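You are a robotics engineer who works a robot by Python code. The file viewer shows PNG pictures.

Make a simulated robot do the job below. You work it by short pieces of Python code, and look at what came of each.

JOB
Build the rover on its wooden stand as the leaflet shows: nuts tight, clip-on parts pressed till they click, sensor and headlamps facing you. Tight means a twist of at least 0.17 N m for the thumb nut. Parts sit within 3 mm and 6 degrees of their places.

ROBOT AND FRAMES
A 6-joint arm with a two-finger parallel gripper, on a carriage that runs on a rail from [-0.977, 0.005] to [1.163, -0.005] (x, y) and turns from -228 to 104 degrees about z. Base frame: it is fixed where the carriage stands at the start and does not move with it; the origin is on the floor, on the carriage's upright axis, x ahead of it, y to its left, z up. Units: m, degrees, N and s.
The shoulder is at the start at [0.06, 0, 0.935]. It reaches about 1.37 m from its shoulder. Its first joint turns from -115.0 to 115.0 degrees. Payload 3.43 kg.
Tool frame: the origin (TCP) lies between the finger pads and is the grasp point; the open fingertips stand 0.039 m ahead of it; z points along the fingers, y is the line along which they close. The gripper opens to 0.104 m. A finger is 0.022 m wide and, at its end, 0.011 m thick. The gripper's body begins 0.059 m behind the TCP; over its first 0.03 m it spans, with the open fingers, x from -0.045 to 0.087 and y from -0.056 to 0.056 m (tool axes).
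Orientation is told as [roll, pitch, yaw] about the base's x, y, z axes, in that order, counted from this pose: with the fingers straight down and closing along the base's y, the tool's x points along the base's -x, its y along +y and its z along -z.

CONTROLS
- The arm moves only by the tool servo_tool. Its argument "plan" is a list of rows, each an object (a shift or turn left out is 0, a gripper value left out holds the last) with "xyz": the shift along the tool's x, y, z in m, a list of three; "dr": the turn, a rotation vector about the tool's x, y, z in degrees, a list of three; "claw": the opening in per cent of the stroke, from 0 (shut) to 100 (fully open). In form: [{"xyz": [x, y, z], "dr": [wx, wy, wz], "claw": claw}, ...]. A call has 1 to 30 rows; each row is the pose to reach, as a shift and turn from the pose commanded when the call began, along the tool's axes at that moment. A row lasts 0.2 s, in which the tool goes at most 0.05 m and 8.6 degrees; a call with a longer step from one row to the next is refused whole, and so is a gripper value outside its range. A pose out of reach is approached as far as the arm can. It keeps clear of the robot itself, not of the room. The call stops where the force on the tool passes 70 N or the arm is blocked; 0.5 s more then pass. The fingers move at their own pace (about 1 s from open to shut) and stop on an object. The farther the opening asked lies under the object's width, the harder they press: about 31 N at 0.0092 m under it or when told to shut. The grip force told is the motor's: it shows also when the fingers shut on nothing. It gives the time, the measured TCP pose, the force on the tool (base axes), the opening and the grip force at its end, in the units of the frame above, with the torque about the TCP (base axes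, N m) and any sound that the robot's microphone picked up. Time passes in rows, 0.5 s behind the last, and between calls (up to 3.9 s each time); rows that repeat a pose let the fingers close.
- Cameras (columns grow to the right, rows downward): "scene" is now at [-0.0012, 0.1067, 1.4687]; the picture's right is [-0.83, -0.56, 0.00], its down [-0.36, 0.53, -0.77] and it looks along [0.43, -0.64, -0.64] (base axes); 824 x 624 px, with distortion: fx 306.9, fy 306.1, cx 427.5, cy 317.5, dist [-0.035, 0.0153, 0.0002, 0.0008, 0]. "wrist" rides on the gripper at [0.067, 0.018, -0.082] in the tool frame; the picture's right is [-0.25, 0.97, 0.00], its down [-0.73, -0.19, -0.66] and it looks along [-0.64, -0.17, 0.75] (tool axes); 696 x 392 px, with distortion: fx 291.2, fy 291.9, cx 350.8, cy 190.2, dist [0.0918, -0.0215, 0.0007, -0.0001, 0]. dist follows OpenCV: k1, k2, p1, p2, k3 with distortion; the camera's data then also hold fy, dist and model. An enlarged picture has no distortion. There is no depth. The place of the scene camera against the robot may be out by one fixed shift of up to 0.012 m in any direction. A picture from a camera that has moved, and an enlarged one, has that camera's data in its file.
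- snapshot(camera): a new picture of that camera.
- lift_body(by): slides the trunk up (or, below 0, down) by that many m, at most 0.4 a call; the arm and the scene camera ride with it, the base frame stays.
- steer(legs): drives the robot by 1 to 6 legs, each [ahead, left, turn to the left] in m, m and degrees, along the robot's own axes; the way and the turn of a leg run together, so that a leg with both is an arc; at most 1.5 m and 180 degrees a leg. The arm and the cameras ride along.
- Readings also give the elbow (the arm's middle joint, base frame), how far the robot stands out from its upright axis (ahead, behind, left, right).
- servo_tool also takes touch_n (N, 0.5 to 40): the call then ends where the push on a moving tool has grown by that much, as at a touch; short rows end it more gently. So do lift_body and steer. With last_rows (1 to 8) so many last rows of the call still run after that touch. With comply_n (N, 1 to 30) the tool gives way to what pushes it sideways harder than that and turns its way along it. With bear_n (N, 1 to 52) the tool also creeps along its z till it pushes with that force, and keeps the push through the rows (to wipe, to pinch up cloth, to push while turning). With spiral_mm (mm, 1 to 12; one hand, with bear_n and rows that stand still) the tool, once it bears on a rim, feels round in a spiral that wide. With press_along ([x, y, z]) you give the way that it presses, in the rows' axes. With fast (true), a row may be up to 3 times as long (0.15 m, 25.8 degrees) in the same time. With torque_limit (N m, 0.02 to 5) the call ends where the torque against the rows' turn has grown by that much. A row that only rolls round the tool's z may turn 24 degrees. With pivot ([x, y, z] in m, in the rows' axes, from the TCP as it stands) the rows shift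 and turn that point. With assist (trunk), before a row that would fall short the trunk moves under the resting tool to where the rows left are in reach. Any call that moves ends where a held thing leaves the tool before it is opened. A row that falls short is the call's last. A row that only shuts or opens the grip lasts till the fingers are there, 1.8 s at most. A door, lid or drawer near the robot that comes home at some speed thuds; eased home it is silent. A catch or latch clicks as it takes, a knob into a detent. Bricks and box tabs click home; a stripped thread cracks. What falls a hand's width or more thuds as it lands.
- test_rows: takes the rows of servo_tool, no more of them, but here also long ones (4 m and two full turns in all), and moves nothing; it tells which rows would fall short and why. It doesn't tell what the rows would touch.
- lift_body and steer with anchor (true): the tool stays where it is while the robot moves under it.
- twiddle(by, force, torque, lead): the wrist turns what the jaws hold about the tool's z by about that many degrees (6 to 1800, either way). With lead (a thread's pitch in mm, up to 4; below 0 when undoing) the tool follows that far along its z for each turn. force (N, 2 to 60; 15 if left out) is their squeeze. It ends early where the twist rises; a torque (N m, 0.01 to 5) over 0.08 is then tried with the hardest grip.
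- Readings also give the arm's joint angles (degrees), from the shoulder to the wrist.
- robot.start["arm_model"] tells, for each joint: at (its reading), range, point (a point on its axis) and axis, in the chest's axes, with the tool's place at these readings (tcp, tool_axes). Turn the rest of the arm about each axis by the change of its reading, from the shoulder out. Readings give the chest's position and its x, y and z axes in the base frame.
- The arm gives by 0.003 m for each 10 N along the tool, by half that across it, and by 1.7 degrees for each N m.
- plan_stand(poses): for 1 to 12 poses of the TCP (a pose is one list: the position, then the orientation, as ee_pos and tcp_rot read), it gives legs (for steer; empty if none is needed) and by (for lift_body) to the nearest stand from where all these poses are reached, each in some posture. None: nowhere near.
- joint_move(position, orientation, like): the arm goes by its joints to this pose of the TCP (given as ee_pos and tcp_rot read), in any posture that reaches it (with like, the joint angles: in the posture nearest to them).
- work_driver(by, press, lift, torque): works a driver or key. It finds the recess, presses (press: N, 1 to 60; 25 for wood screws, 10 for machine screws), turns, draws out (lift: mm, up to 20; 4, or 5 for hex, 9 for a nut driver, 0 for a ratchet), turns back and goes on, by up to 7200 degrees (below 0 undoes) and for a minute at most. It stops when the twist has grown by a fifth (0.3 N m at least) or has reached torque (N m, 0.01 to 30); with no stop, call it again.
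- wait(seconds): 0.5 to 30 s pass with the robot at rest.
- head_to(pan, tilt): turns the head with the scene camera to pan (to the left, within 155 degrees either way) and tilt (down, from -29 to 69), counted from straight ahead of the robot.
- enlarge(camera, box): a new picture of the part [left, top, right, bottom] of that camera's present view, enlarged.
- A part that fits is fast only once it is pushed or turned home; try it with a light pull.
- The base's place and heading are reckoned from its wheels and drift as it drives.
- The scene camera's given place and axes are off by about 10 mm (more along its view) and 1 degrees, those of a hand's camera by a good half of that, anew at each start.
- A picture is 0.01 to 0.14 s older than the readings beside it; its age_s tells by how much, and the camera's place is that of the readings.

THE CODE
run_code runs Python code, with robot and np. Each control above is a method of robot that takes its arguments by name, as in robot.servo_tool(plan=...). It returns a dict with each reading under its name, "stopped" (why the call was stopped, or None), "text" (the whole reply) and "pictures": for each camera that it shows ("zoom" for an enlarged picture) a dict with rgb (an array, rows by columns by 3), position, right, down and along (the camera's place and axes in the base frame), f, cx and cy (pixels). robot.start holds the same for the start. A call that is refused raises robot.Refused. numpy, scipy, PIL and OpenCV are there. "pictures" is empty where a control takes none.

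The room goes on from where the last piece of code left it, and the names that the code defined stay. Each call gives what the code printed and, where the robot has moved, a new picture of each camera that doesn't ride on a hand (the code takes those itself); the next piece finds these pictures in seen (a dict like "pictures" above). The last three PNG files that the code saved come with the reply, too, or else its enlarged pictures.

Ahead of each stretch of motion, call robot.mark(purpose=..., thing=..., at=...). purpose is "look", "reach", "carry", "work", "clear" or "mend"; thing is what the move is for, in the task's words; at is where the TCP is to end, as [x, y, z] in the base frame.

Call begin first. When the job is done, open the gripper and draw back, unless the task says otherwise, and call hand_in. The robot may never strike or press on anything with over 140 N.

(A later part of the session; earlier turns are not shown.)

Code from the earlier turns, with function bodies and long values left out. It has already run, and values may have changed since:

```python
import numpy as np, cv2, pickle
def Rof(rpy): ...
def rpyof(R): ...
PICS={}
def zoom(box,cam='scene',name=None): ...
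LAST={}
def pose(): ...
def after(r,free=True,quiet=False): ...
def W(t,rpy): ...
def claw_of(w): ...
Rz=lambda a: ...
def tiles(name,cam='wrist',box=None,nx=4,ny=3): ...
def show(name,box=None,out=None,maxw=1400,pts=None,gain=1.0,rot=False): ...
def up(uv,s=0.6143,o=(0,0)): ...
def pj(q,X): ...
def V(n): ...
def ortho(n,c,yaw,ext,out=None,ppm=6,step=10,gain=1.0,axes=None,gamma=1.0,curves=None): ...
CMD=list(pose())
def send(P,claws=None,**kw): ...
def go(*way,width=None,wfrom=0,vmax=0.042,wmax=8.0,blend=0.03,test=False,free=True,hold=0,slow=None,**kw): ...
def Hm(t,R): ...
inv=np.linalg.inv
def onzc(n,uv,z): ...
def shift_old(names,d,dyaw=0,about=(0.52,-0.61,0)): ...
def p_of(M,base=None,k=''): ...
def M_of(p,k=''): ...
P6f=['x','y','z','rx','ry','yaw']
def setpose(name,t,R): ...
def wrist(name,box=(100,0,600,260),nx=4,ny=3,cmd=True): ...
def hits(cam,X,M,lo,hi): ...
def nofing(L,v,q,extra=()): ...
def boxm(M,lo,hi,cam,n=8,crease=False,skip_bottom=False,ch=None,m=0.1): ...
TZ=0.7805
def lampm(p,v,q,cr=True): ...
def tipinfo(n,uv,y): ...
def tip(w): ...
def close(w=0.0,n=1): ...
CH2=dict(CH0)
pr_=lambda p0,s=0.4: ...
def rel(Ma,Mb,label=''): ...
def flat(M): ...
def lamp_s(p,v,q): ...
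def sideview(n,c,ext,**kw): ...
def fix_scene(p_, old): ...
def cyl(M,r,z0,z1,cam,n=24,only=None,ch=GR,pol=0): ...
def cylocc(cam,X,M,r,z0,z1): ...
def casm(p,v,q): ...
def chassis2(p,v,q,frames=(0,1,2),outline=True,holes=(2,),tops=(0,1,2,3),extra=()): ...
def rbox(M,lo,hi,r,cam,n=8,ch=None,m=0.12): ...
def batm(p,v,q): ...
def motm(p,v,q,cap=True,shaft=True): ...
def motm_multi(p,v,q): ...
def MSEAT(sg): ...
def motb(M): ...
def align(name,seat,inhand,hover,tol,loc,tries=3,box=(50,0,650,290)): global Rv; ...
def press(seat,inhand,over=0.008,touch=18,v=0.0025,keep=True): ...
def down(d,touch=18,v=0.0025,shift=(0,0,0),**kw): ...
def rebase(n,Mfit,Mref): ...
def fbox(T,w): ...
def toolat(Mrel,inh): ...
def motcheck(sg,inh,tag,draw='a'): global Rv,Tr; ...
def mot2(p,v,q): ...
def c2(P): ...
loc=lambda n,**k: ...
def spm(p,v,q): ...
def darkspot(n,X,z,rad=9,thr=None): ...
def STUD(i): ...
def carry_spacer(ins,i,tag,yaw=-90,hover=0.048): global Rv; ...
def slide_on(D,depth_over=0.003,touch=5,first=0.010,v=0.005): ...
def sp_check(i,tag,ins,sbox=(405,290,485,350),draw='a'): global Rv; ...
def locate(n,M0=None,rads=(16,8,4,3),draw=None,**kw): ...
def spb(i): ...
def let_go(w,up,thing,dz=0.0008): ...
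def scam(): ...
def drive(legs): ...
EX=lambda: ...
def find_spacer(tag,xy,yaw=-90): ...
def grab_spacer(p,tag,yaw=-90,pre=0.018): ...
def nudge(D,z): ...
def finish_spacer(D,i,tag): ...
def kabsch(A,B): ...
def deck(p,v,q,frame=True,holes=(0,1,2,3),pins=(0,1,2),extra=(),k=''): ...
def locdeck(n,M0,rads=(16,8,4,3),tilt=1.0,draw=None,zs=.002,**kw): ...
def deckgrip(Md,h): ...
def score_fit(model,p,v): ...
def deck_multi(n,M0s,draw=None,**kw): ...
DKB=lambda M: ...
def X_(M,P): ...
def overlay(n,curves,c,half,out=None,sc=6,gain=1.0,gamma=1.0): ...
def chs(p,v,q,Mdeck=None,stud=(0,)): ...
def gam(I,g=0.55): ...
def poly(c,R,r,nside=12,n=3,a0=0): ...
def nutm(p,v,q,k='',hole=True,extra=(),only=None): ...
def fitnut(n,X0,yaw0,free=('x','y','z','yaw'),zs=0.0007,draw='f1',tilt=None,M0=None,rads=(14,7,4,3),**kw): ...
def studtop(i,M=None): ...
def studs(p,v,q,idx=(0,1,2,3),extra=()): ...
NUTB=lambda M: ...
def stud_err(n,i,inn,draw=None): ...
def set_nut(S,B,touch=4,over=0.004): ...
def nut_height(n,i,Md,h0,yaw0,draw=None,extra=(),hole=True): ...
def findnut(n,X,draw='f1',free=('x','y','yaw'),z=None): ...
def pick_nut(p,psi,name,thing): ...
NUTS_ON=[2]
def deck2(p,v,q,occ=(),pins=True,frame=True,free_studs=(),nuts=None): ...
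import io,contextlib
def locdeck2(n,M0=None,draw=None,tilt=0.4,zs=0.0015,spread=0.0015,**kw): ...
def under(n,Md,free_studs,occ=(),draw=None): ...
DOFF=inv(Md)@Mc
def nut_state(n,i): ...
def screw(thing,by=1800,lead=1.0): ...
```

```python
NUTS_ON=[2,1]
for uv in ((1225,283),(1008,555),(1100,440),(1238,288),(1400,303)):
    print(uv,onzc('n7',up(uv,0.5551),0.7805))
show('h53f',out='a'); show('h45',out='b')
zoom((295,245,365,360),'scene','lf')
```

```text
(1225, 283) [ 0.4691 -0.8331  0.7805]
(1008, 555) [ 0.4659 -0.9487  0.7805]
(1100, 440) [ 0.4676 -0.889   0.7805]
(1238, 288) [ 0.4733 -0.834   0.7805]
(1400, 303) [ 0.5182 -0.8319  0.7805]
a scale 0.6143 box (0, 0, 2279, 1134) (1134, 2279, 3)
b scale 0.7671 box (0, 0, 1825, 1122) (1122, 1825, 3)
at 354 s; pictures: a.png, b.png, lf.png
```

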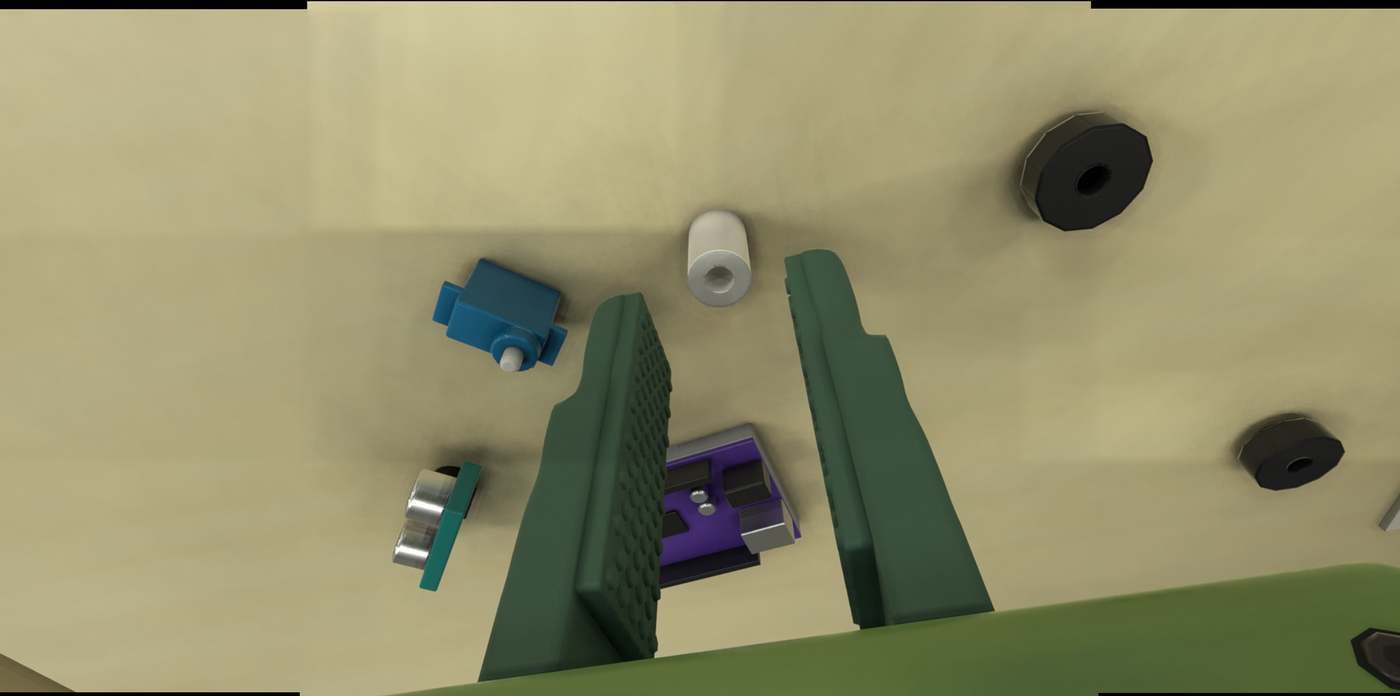

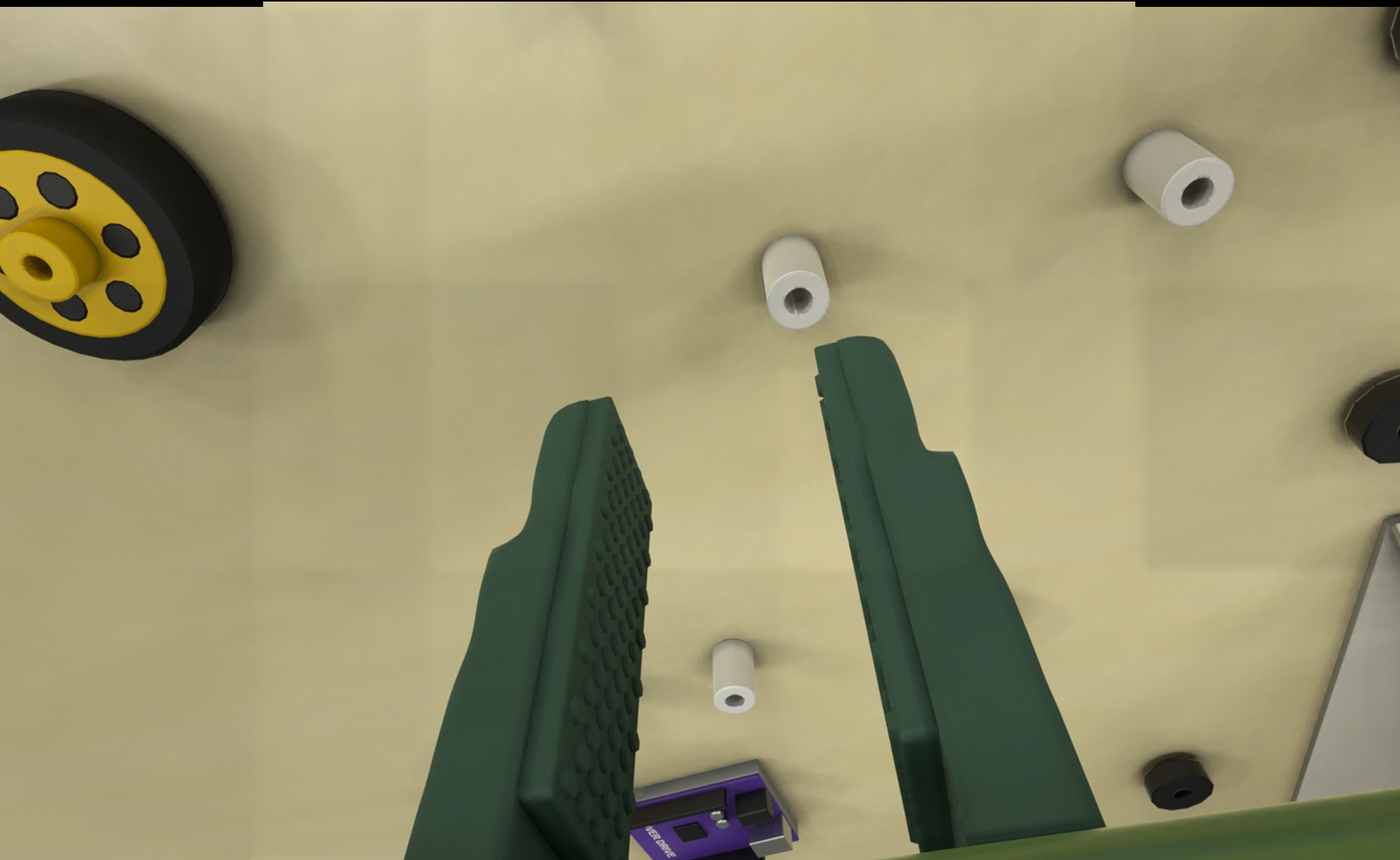

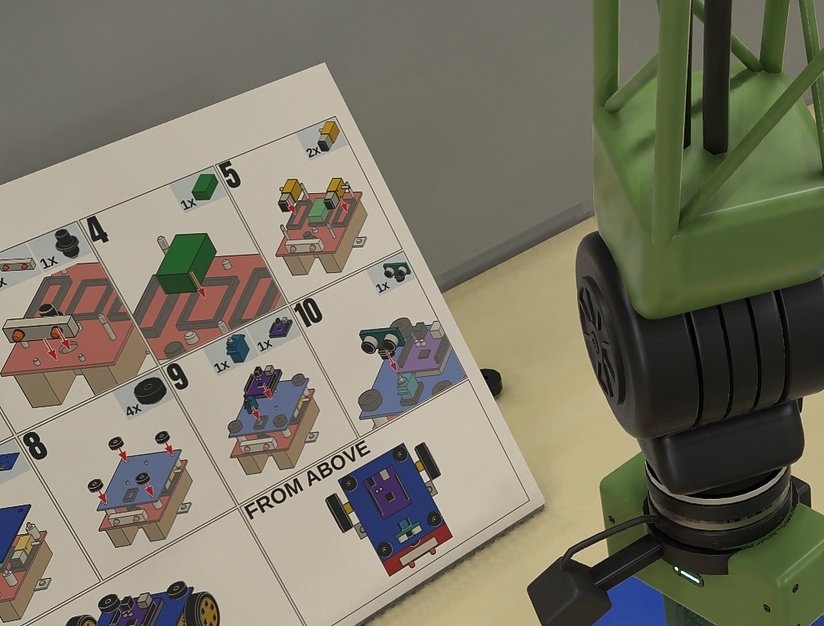

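```python
q=V('lf')
def ray(q,uv):
    d=np.array(q['along'])+np.array(q['right'])*(uv[0]-q['cx'])/q['f']+np.array(q['down'])*(uv[1]-q['cy'])/q['f']; return q['position'],d/np.linalg.norm(d)
o,d=ray(q,(325,63)); print('leaflet top corner',o+d*(0.464-o[0])/d[0])
print('bottom corner',onzc('lf',(545,508),0.7805),'table rear edge',onzc('lf',(445,290),0.7805),onzc('lf',(590,220),0.7805))
am=robot.start['arm_model']; print(am)
def lean(psi,th): # hand leaning toward its camera side by th
    from scipy.spatial.transform import Rotation as Rot
    return Rof([0,0,psi])@Rot.from_rotvec([0,-th,0],degrees=True).as_matrix()
print(lean(0,15))
```

```text
leaflet top corner [ 0.464  -1.0011  1.0714]
bottom corner [ 0.451  -0.8787  0.7805] table rear edge [ 0.3132 -1.1569  0.7805] [ 0.1622 -1.1511  0.7805]
{'at': [-1.09, 40.71, 0.0, 71.41, 0.0, 67.88, 1.08], 'range': [[-112.0, 112.0], [-18.0, 155.0], [0.0, 0.0], [2.0, 147.0], [-164.0, 164.0], [-115.0, 115.0], [-172.0, 172.0]], 'point': [[0.06, 0.0, -0.1], [0.06, 0.0, 0.0], [0.195, 0.0026, 0.1569], [0.5451, 0.0092, 0.4928], [0.6989, 0.0121, 0.4804], [0.9886, 0.0176, 0.3626], [0.9886, 0.0176, 0.2926]], 'axis': [[0.0, 0.0, -1.0], [-0.019, 0.9998, 0.0], [0.0, 0.0, 0.0], [-0.019, 0.9998, 0.0], [0.9262, 0.0176, -0.3765], [-0.019, 0.9998, 0.0], [0.0, 0.0, -1.0]], 'slides': [False, False, False, False, False, False, False], 'tcp': [0.9886, 0.0176, 0.1481], 'tool_axes': [[-1.0, -0.0001, 0.0], [-0.0001, 1.0, 0.0], [0.0, 0.0, -1.0]]}
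[[-0.9659  0.      0.2588]
 [ 0.      1.      0.    ]
 [-0.2588  0.     -0.9659]]
at 354 s; pictures: none, as the robot has not moved
```

```python
print(V('lf')['rgb'].shape, {k:V('lf')[k] for k in ('f','cx','cy','position')})
print(pj(V('lf'),np.array([[0.469,-0.833,0.7805],[0.4145,-0.957,0.793],[0.464,-0.985,1.045]])))
print(onzc('nz1',(232,285),0.7805))
show('lf',out='a',pts=np.array([[0.469,-0.833,0.7805],[0.4145,-0.957,0.793],[0.464,-0.985,1.045]]))
```

```text
(626, 824, 3) {'f': 1653.8, 'cx': 941.0, 'cy': 394.9, 'position': array([ 0.9706, -0.1403,  1.4794])}
[[570.8888 549.0707]
 [507.7009 425.3516]
 [350.4027 110.4783]]
[ 0.45   -0.8797  0.7805]
Traceback (most recent call last):
  File "code145", line 4, in <module>
    show('lf',out='a',pts=np.array([[0.469,-0.833,0.7805],[0.4145,-0.957,0.793],[0.464,-0.985,1.045]]))
    ~~~~^^^^^^^^^^^^^^^^^^^^^^^^^^^^^^^^^^^^^^^^^^^^^^^^^^^^^^^^^^^^^^^^^^^^^^^^^^^^^^^^^^^^^^^^^^^^^^^
  File "code17", line 27, in show
    for u,v in pts:
        ^^^
ValueError: too many values to unpack (expected 2)
at 354 s; pictures: none, as the robot has not moved
```

```python
PICS['lf']['cam']='scene'; q=V('lf')
o,d=ray(q,(325,63)); print('leaflet top corner',o+d*(0.464-o[0])/d[0])
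print('bottom corner',onzc('lf',(545,508),0.7805),'table rear edge',onzc('lf',(445,290),0.7805))
ND=np.array([0.4145,-0.957,0.7925]); TH=15; PS=-1
def lean_tcp(N,psi,th,hz=0.0050,w=0.034):
    R=lean(psi,th); z=R[:,2]
    tz=TZ+hz+(tip(w)+0.0014)*np.cos(np.radians(th))
    P=np.array([N[0],N[1],N[2]-0.003]); return P-z*(tz-P[2])/(-z[2]),R
tD,RD=lean_tcp(ND,PS,TH); print(tD)
hov=tD-RD[:,2]*0.026
way=[W(CMD[0]+[0,0,0.028],-178),W([0.47,-0.70,0.93],lean(-100,3)),W([0.385,-0.86,0.90],lean(-25,12)),W(hov+[-0.012,0.012,0.018],RD),W(hov,RD)]
go(*way,test=True)
```

```text
leaflet top corner [ 0.464  -0.9887  1.0379]
bottom corner [ 0.4714 -0.8299  0.7805] table rear edge [ 0.349  -1.0836  0.7805]
[ 0.4084 -0.9569  0.8121]
25 every row is in reach
at 354 s; pictures: scene
```

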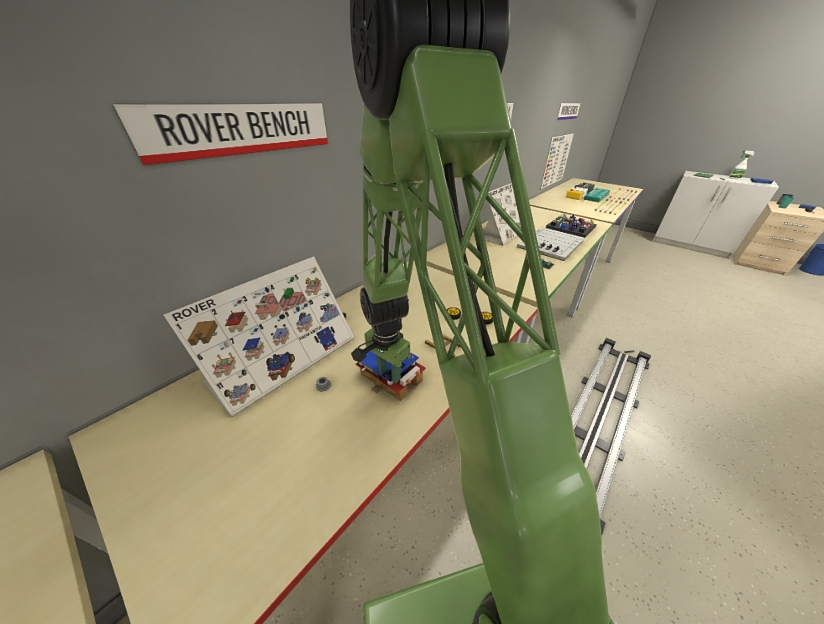

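```python
robot.mark(purpose='reach',thing='third thumb nut',at=[float(v) for v in tD])
r=go(*way,width=0.034,wfrom=3,blend=0.02)
wrist('n13',box=(100,0,600,280),nx=4,ny=3); show('n13',out='a',maxw=1100)
p=findnut('n13',ND,z=0.7922)
p=fitnut('n13',[p['x'],p['y'],p['z']],p['yaw'],free=('x','y','z','yaw'),zs=0.002,draw=None,rads=(4,4,3,2.5),hole=False)
```

```text
t 359.2 pos [ 0.4027 -0.9573  0.8377] rpy [ -0.17 -14.99  -0.56] F [-0.5, 0.2, 0.5] T [-0.03, 0.0, 0.01] w 0.0334 gf 0.0 J [-9.3, 58.4, 0.0, 64.7, 14.8, 64.6, -124.5] stop None ["joints allow a turn about the tool's z of: [290.0, -40.0]"]
   meas-cmd mm [ 0.98 -0.57  0.45] deg [-0.16  0.01  0.4 ]
a scale 0.5653 box (0, 0, 1946, 1118) (1118, 1946, 3)
x=0.41243(0.00003)  y=-0.96030(0.00004)  yaw=-1.69405(1.00361)
{'n13': (36, 0.37)}
x=0.41236(0.00019)  y=-0.96029(0.00005)  z=0.79229(0.00023)  yaw=-1.73326(0.99134)
{'n13': (36, 0.35)}
at 359 s; pictures: scene, a.png, f1.png
```

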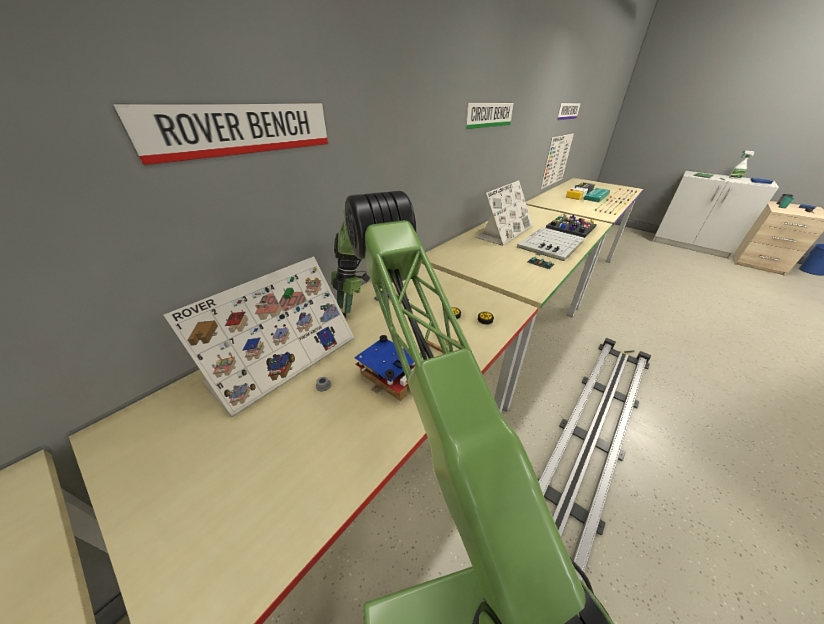

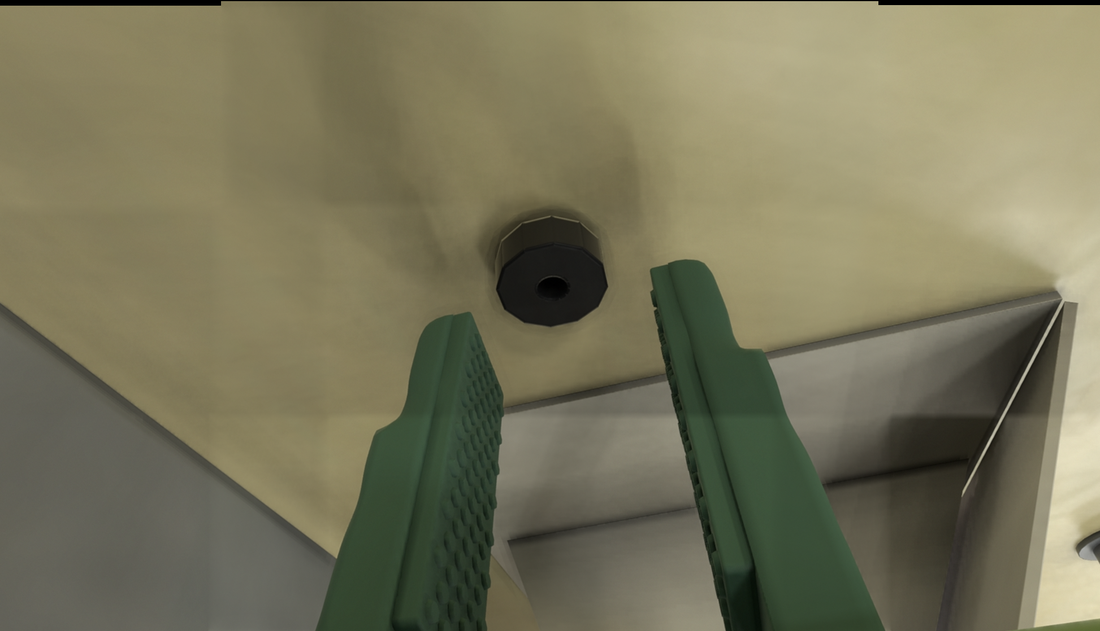

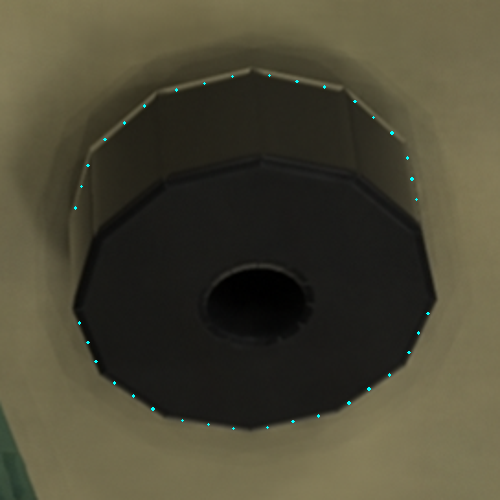

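```python
def draw_out(N,psi,th,shift,thing,name,off=0.0):
    t,R=lean_tcp(N,psi,th); t=t+R[:,0]*off
    robot.mark(purpose='reach',thing=thing,at=[float(v) for v in t])
    go(W(t-R[:,2]*0.014,R),W(t,R),vmax=0.012,blend=0.004)
    close(0.018)
    assert 0.022<LAST['grip_width']<0.0265
    s=np.array([shift[0],shift[1],0])
    robot.mark(purpose='carry',thing=thing,at=[float(v) for v in t+s])
    go(W(t+0.1*s+[0,0,0.005],R),W(t+0.9*s+[0,0,0.005],R),W(t+s+[0,0,0.0003],R),vmax=0.02,blend=0.004,free=False)
    N2=N+s; t2=N2+[0,0,0.0182]
    robot.mark(purpose='reach',thing=thing,at=[float(v) for v in t2])
    after(send([tuple(CMD)],[claw_of(0.034)]),False)
    go(W(t2,psi),wmax=6,vmax=0.01)
    wrist(name,box=(250,60,450,220),nx=2,ny=1)
    pp=findnut(name,N2,z=N2[2])
    pp=fitnut(name,[pp['x'],pp['y'],pp['z']],pp['yaw'],free=('x','y','z','yaw'),zs=0.002,draw='f1',rads=(4,4,3,2.5),hole=False)
    print('nut in tool frame mm',(inv(Hm(*CMD))@M_of(pp))[:3,3]*1000)
    return pp
ND=np.array([p['x'],p['y'],p['z']])
pp=draw_out(ND,-1.7,15,(-0.028,0.06),'third thumb nut','n14')
show('n14',out='a',maxw=900)
```

```text
t 360.4 pos [ 0.4081 -0.9628  0.8122] rpy [ -0.17 -15.08  -1.56] F [-0.3, 0.1, -0.3] T [0.03, 0.02, -0.03] w 0.0334 gf 0.0 J [-9.6, 59.7, 0.0, 65.1, 15.3, 62.7, -123.9] stop None ["joints allow a turn about the tool's z of: [290.0, -40.0]"]
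   meas-cmd mm [ 1.91 -2.72  0.  ] deg [-0.16 -0.08  0.1 ]
t 360.9 pos [ 0.4081 -0.9629  0.812 ] rpy [ -0.17 -15.09  -1.56] F [1.0, -0.9, -0.4] T [-0.01, 0.01, 0.0] w 0.024 gf 17.6 J [-9.6, 59.7, 0.0, 65.1, 15.3, 62.7, -123.9] stop None ['mean force: [0.01, -0.29, -0.16]', "joints allow a turn about the tool's z of: [290.0, -40.0]"]
t 362.4 pos [ 0.3789 -0.9011  0.8114] rpy [ -0.18 -15.02  -1.42] F [0.3, -0.6, 0.1] T [-0.03, 0.0, -0.02] w 0.024 gf 17.7 J [-6.5, 56.5, 0.0, 73.2, 15.5, 58.6, -128.1] stop None ["joints allow a turn about the tool's z of: [300.0, -40.0]"]
   meas-cmd mm [ 0.68 -1.04 -1.09] deg [-0.17 -0.01  0.23]
t 362.9 pos [ 0.3792 -0.9011  0.8118] rpy [ -0.18 -15.    -1.43] F [0.2, 0.0, -0.2] T [0.01, -0.04, 0.01] w 0.034 gf 0.1 J [-6.6, 56.4, 0.0, 73.3, 15.5, 58.6, -128.1] stop None ['mean force: [0.16, -0.1, 0.08]', "joints allow a turn about the tool's z of: [300.0, -40.0]"]
t 364.2 pos [ 0.3846 -0.9015  0.8116] rpy [-0.08  0.18 -1.51] F [0.0, 0.4, 0.2] T [0.0, 0.0, 0.02] w 0.034 gf 0.2 J [-9.8, 54.0, 0.0, 78.6, -0.2, 47.4, -115.6] stop None ["joints allow a turn about the tool's z of: [280.0, -50.0]"]
   meas-cmd mm [ 0.25 -1.24  1.1 ] deg [-0.07  0.18  0.19]
x=0.38468(0.00009)  y=-0.90034(0.00005)  yaw=-2.97758(1.57941)
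{'n14': (35, 0.41)}
x=0.38503(0.00018)  y=-0.90042(0.00008)  z=0.79175(0.00027)  yaw=-3.12544(1.27236)
{'n14': (35, 0.2)}
nut in tool frame mm [-0.6714 -0.1169 18.7422]
a scale 1.8828 box (0, 0, 478, 381) (381, 478, 3)
at 364 s; pictures: scene, f1.png, a.png
```

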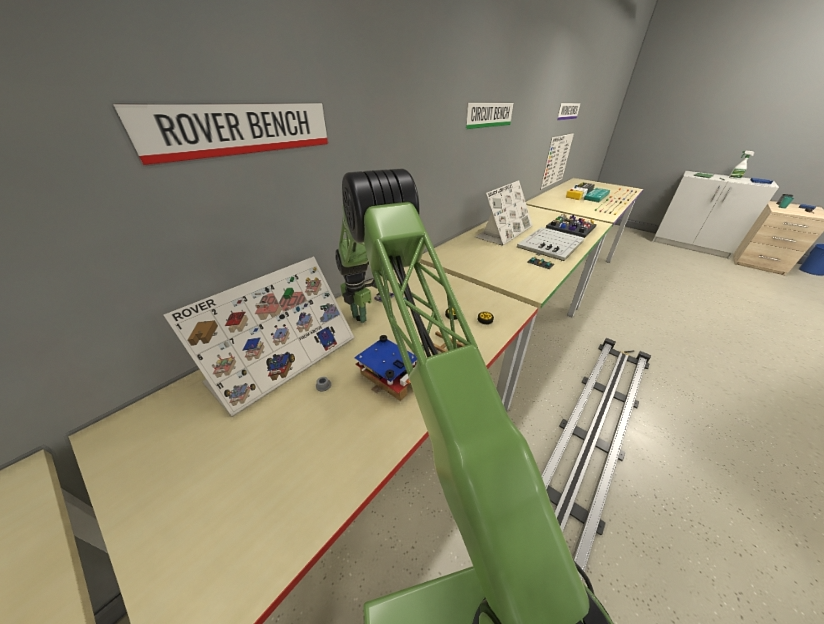

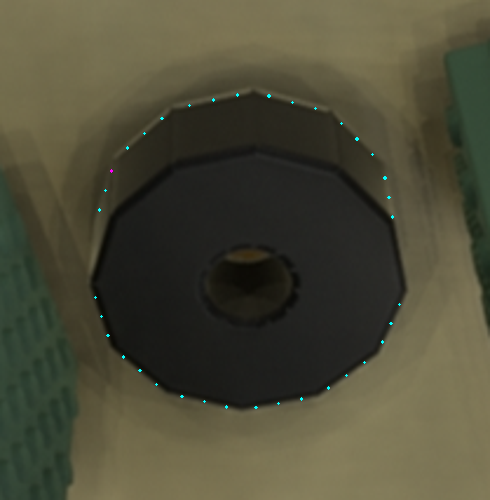

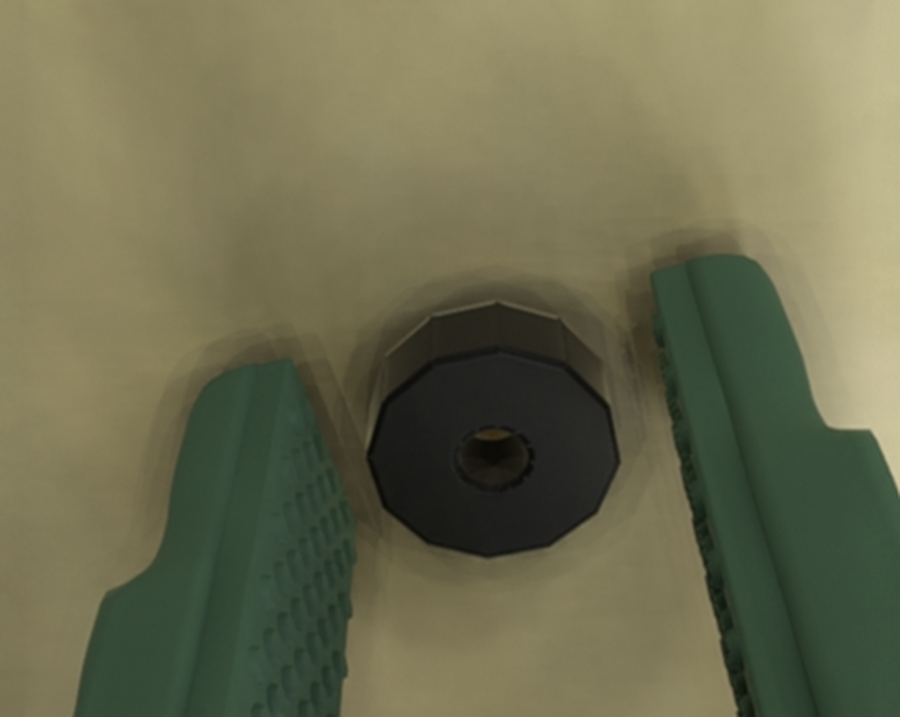

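```python
def grip_nut(name):
    close(0.016)
    wrist(name,box=(250,60,450,220),nx=2,ny=1)
    M0=Hm(*CMD)@Hm([0,0,0.0183],np.diag([-1.,1,-1]))
    pp=fitnut(name,None,None,M0=M0,draw=None,hole=False,zs=0.001)
    inn=inv(Hm(*CMD))@M_of(pp); print('in hand mm',inn[:3,3]*1000)
    assert np.hypot(*inn[:2,3])<0.0015 and 0.022<LAST['grip_width']<0.026
    return inn
def over_stud(n,i,inn,free):
    Mn=Hm(*CMD)@inn
    Md=locdeck2(n,draw='f1',occ=[NUTB(Mn)])
    Mc=under(n,Md,free,occ=[NUTB(Mn)],draw='f2')
    B=X_(Mn,[0,0,-0.012])[0]
    S0=X_(Md@DOFF@STUD(i),[0,0,CH2['sth']])[0]; S=X_(Mc@STUD(i),[0,0,CH2['sth']])[0]
    print('stud-nut mm by deck',(S0-B)*1000,'by chassis',(S-B)*1000)
    return S0,S,B,Md,Mc
inn=grip_nut('n15')
S=studtop(3,Hm([0.5215,-0.6104,0.8279],Rz(90.0)))
robot.mark(purpose='carry',thing='third thumb nut',at=[float(S[0]),float(S[1]),0.890])
r=go(W([0.385,-0.885,0.85],-2),W([0.40,-0.80,0.905],-5),W([0.48,-0.73,0.92],-10),W([S[0]-0.01,S[1]-0.004,0.912],-15),W([S[0],S[1],0.8965],-15),blend=0.02)
wrist('n16',box=(0,0,696,300),nx=5,ny=3); show('n16',out='a')
S0,S,B,Md,Mc=over_stud('n16',3,inn,(0,))
```

```text
t 364.9 pos [ 0.3845 -0.9017  0.8115] rpy [-0.07  0.19 -1.5 ] F [-0.2, 0.7, 0.2] T [0.01, 0.0, -0.02] w 0.024 gf 21.2 J [-9.8, 54.1, 0.0, 78.5, -0.2, 47.4, -115.6] stop None ['mean force: [0.28, 0.15, -0.36]', "joints allow a turn about the tool's z of: [280.0, -50.0]"]
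x=0.38541(0.00016)  y=-0.90013(0.00007)  z=0.79193(0.00024)  yaw=-2.96718(1.20474)
{'n15': (27, 0.11)}
in hand mm [-1.0428  0.1919 18.5672]
t 367.5 pos [ 0.5681 -0.6829  0.8952] rpy [ -0.18  -0.08 -14.79] F [-0.1, -0.7, 0.3] T [0.02, -0.03, -0.02] w 0.024 gf 21.0 J [-15.1, 32.9, 0.0, 117.8, 0.0, 29.1, -97.2] stop None ["joints allow a turn about the tool's z of: [270.0, -70.0]"]
   meas-cmd mm [-0.26 -0.85 -1.27] deg [-0.19 -0.03  0.21]
a scale 0.5551 box (0, 0, 2522, 1143) (1143, 2522, 3)
scores [(51, 203), (51, 203), (50, 203), (50, 203), (49, 203), (48, 203), (25, 204)]
x=0.52199(0.00011)  y=-0.61114(0.00009)  z=0.85343(0.00026)  rx=0.57552(0.14825)  ry=0.03692(0.09717)  yaw=89.72560(0.06430)
{'n16': (54, 0.12)}
u=0.00000(0.00049)  v=0.00000(0.00049)  a=0.00000(0.28000)
{'n16': (0, None)}
stud-nut mm by deck [-0.6868 -0.1784 -6.6742] by chassis [-0.8513 -0.8741 -6.6721]
at 368 s; pictures: scene, a.png, f1.png, f2.png
```

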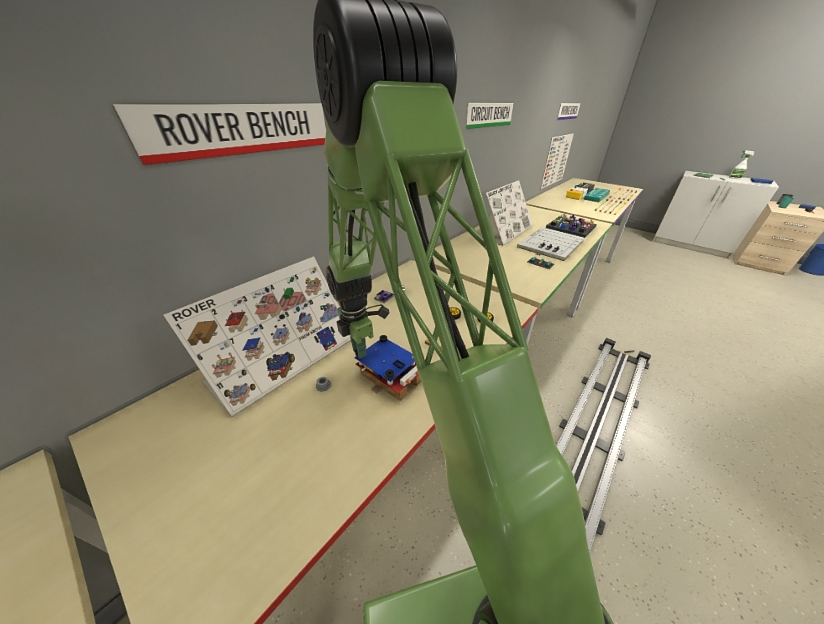

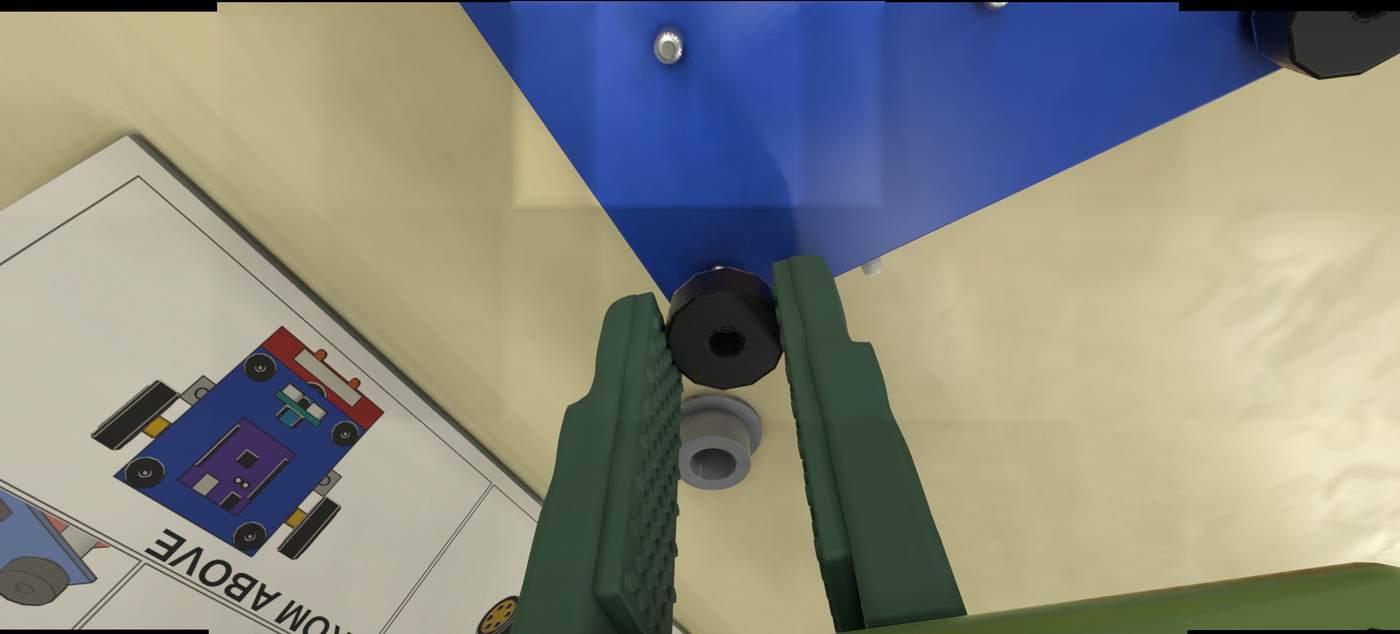

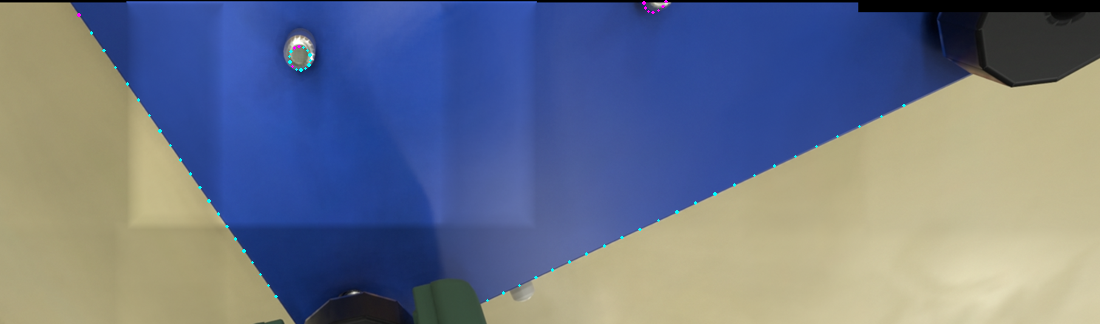

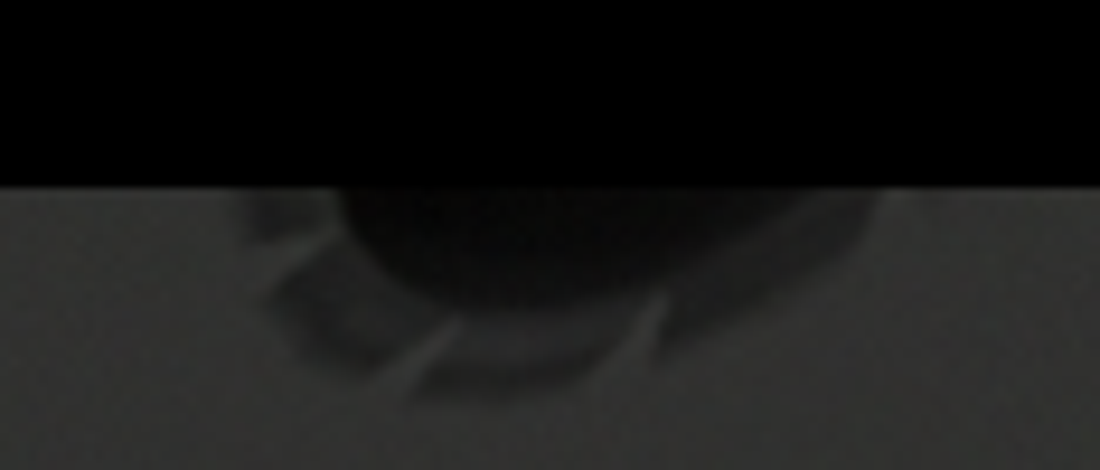

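```python
Md12=locdeck2('n12',tilt=0.6); Mc12=under('n12',Md12,(0,3),draw='f2'); DOFF=inv(Md12)@Mc12
S=X_(Md@DOFF@STUD(3),[0,0,CH2['sth']])[0]; print((S-B)*1000)
tiles('sn16','scene',box=(348,340,378,370),nx=1,ny=1); show('sn16',out='b')
ortho('n16',S-[0,0,0.0063],0,(-16,16,-16,16),out='o1',ppm=25,step=2,gamma=0.6)
```

```text
scores [(139, 163), (139, 163), (139, 163), (139, 163), (139, 163), (139, 163), (139, 163)]
x=0.52138(0.00004)  y=-0.61031(0.00004)  z=0.85391(0.00005)  rx=-0.21245(0.03945)  ry=0.13069(0.04839)  yaw=90.02832(0.02929)
{'n12': (151, 0.19)}
u=0.00043(0.00004)  v=-0.00037(0.00001)  a=0.06415(0.01469)
{'n12': (161, 0.48)}
[-0.3946 -0.3925 -6.677 ]
b scale 2.1739 box (0, 0, 460, 460) (460, 460, 3)
at 368 s; pictures: f2.png, b.png, o1.png
```

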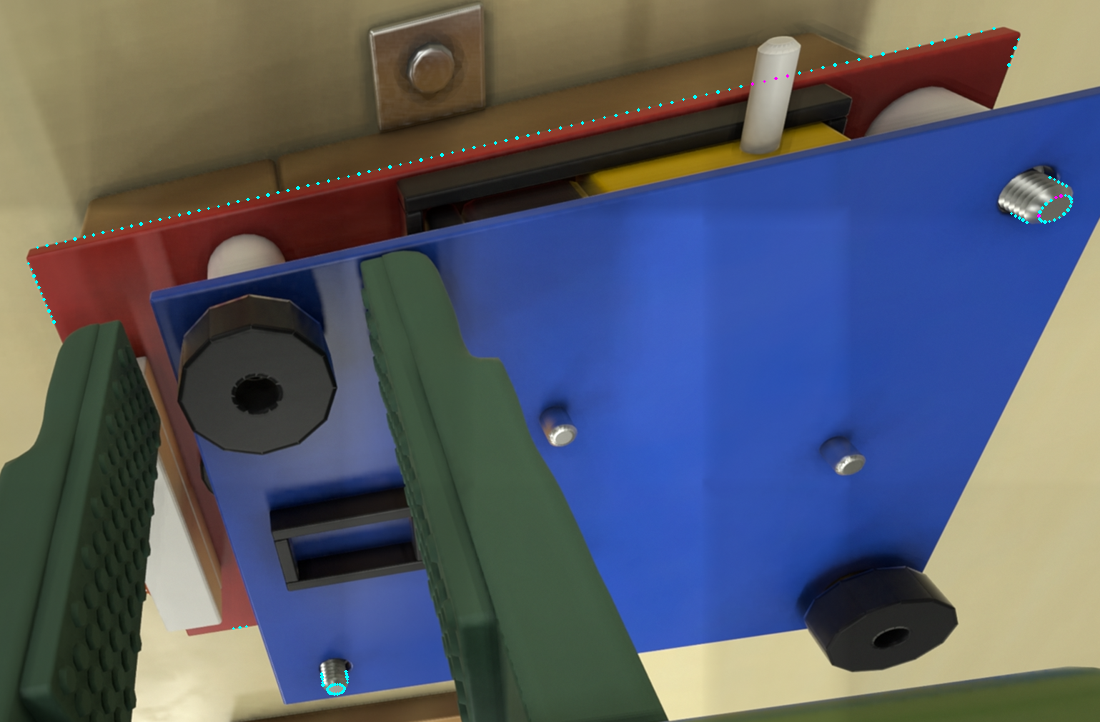

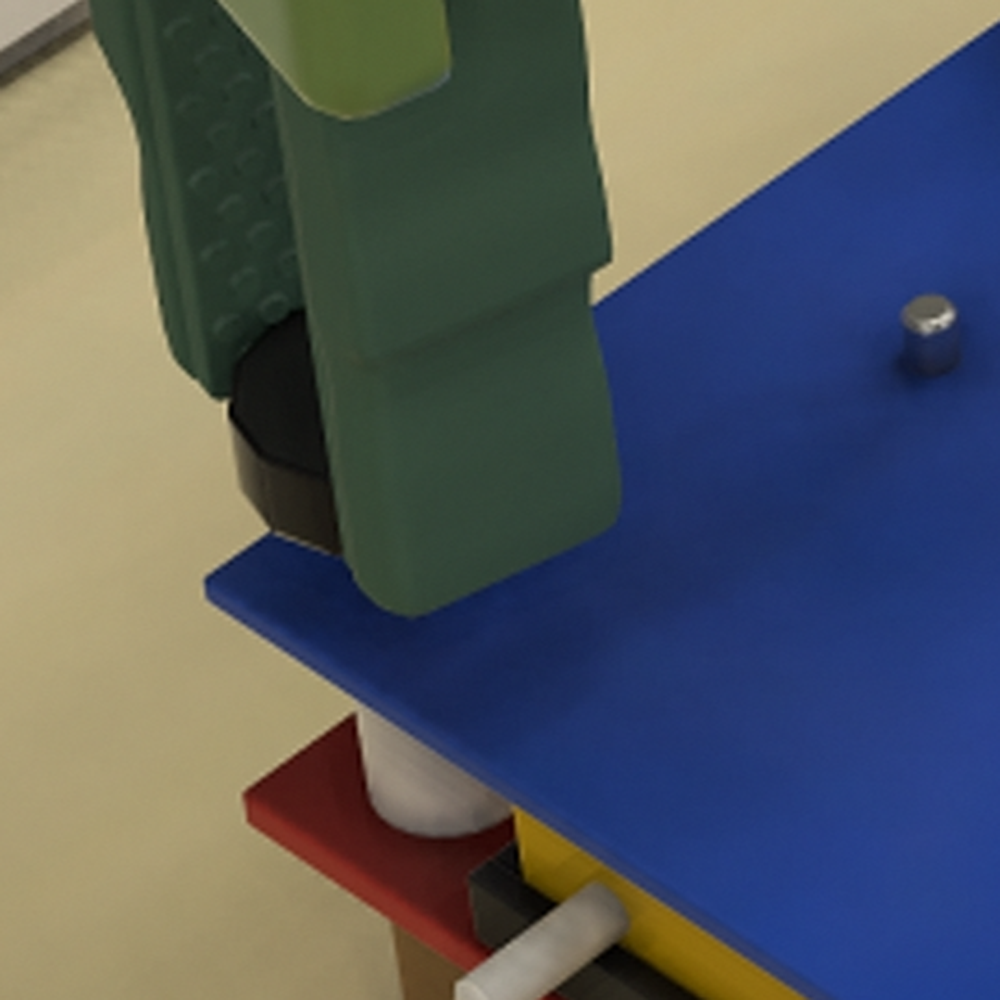

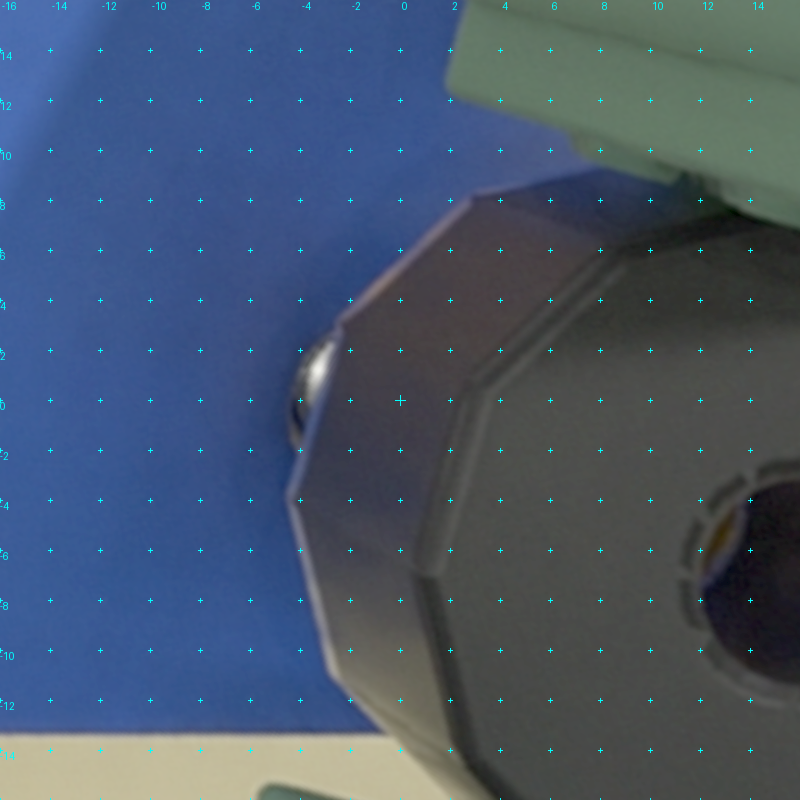

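```python
def seated_check(n,i,inn):
    wrist(n,box=(0,0,696,300),nx=5,ny=3)
    Md=locdeck2(n,occ=[NUTB(Hm(*CMD)@inn)])
    pp=fitnut(n,None,None,M0=Hm(*CMD)@inn,draw='f1',zs=0.0002,hole=False)
    N=inv(Md@DOFF@STUD(i))@M_of(pp); e=N[:3,3]*1000-[0,0,25.9]; print('nut top vs stud foot',e); return e
robot.mark(purpose='carry',thing='third thumb nut',at=[float(S[0]),float(S[1]),0.889])
zt=set_nut(S+[-0.0002,0,0],B)
e=seated_check('n17',3,inn)
if np.hypot(*e[:2])<0.9 and e[2]<18.2:
    r=screw('third thumb nut')
    if r['stopped'] is None:
        r=screw('third thumb nut',by=720,lead=0.5)
    wrist('n18',box=(0,0,696,300),nx=5,ny=3); show('n18',out='a')
    Md=nut_state('n18',3)
```

```text
t 369.0 pos [ 0.5676 -0.6835  0.8904] rpy [ -0.28  -0.01 -14.72] F [-0.5, 0.0, -0.2] T [-0.02, -0.02, 0.04] w 0.0234 gf 19.8 J [-15.0, 33.4, 0.0, 117.9, 0.1, 28.5, -97.3] stop stopped in row 5: the force on the tool changed by as much as was asked; the commanded pose now lies on the row's line, as far along as the tool got ["joints allow a turn about the tool's z of: [270.0, -70.0]", "stopped in row 5: the force on the tool changed by as much as was asked; the commanded pose now lies on the row's line, as far along as the tool got"]
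   meas-cmd mm [-0.16 -1.    4.55] deg [-0.27  0.06  0.28]
   cmd now [ 0.5677 -0.6825  0.8902]
below first-touch height mm -0.4140861469748014
scores [(52, 199), (52, 199), (50, 199), (50, 199), (49, 199), (47, 199), (24, 200)]
x=0.52185(0.00006)  y=-0.61055(0.00004)  z=0.85471(0.00015)  rx=0.73378(0.14874)  ry=0.15105(0.11323)  yaw=89.48778(0.06744)
{'n17': (58, 0.22)}
x=0.56757(0.00009)  y=-0.68233(0.00008)  z=0.87182(0.00013)  yaw=-19.15642(1.50895)
{'n17': (27, 0.98)}
nut top vs stud foot [-0.2344  1.1368 17.5172]
at 369 s; pictures: scene, f1.png
```

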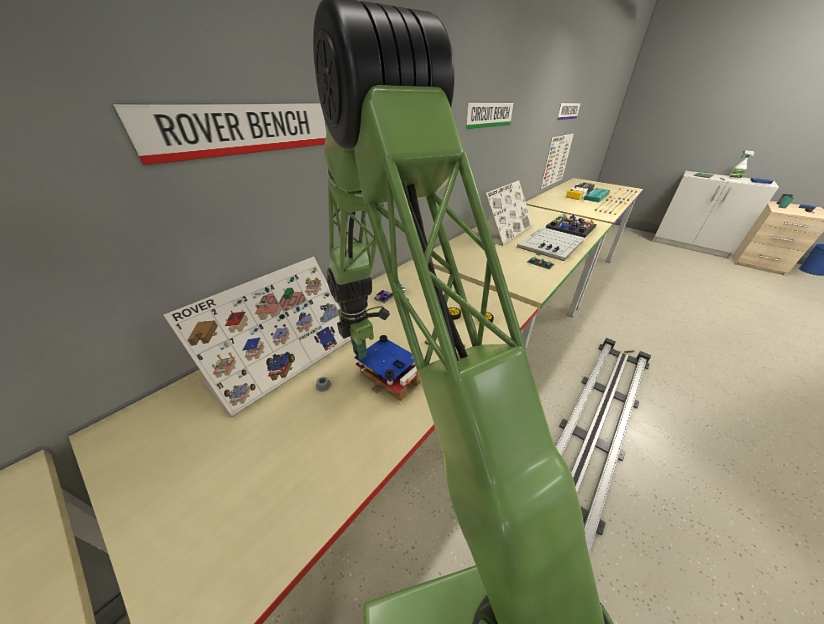

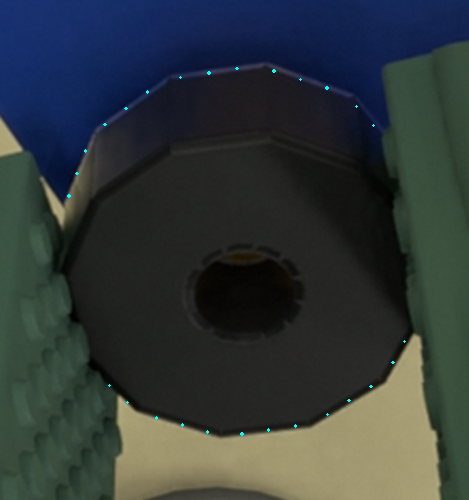

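```python
tiles('sn17','scene',box=(348,335,425,395),nx=1,ny=1); show('sn17',box=(0,0,330,330),out='b')
Ms=locdeck2('sn17',M0=Hm([0.5199,-0.6095,0.8538],Rz(89.7)),tilt=0.15,zs=0.0002,draw='f2')
res=[]
for a0 in (-25,-15,-5):
    with contextlib.redirect_stdout(io.StringIO()):
        pp=fitnut('n17',[0.5676,-0.6823,0.8718],a0,draw=None,zs=0.0005,hole=False,rads=(10,7,4,3))
    res.append((score_fit(lambda p,v,q:nutm(p,v,q,hole=False),pp,'n17')[0],pp)); print(res[-1][0],pp['x'],pp['y'],pp['z'],pp['yaw'])
pp=max(res,key=lambda a:a[0])[1]
pp=fitnut('n17',None,None,M0=M_of(pp),free=P6f,tilt=3,draw='f1',zs=0.0005,hole=False,rads=(4,4,3,2.5))
print('in hand',(inv(Hm(*CMD))@M_of(pp))[:3,3]*1000)
```

```text
b scale 3.0303 box (0, 0, 330, 330) (587, 751, 3)
scores [(186, 235), (186, 235), (186, 235), (185, 235), (185, 235), (185, 235), (184, 235)]
x=0.51994(0.00010)  y=-0.61008(0.00012)  z=0.85367(0.00014)  rx=-0.19582(0.04732)  ry=-0.26196(0.05827)  yaw=89.55414(0.05110)
{'sn17': (204, 0.28)}
23 0.5676649813118548 -0.682157931218881 0.8719781805069149 -21.504667680129685
27 0.5668535033367943 -0.6818200175007741 0.8729862019269669 -20.8034857894989
15 0.5671681025146731 -0.6819490055928811 0.8724947088173869 -0.6775030443585027
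x=0.56672(0.00009)  y=-0.68173(0.00009)  z=0.87322(0.00020)  rx=-0.02751(0.77603)  ry=-0.04903(0.68926)  yaw=-21.28367(0.75325)
{'n17': (28, 0.09)}
in hand [ 1.1549  0.4449 17.0215]
at 369 s; pictures: b.png, f2.png, f1.png
```

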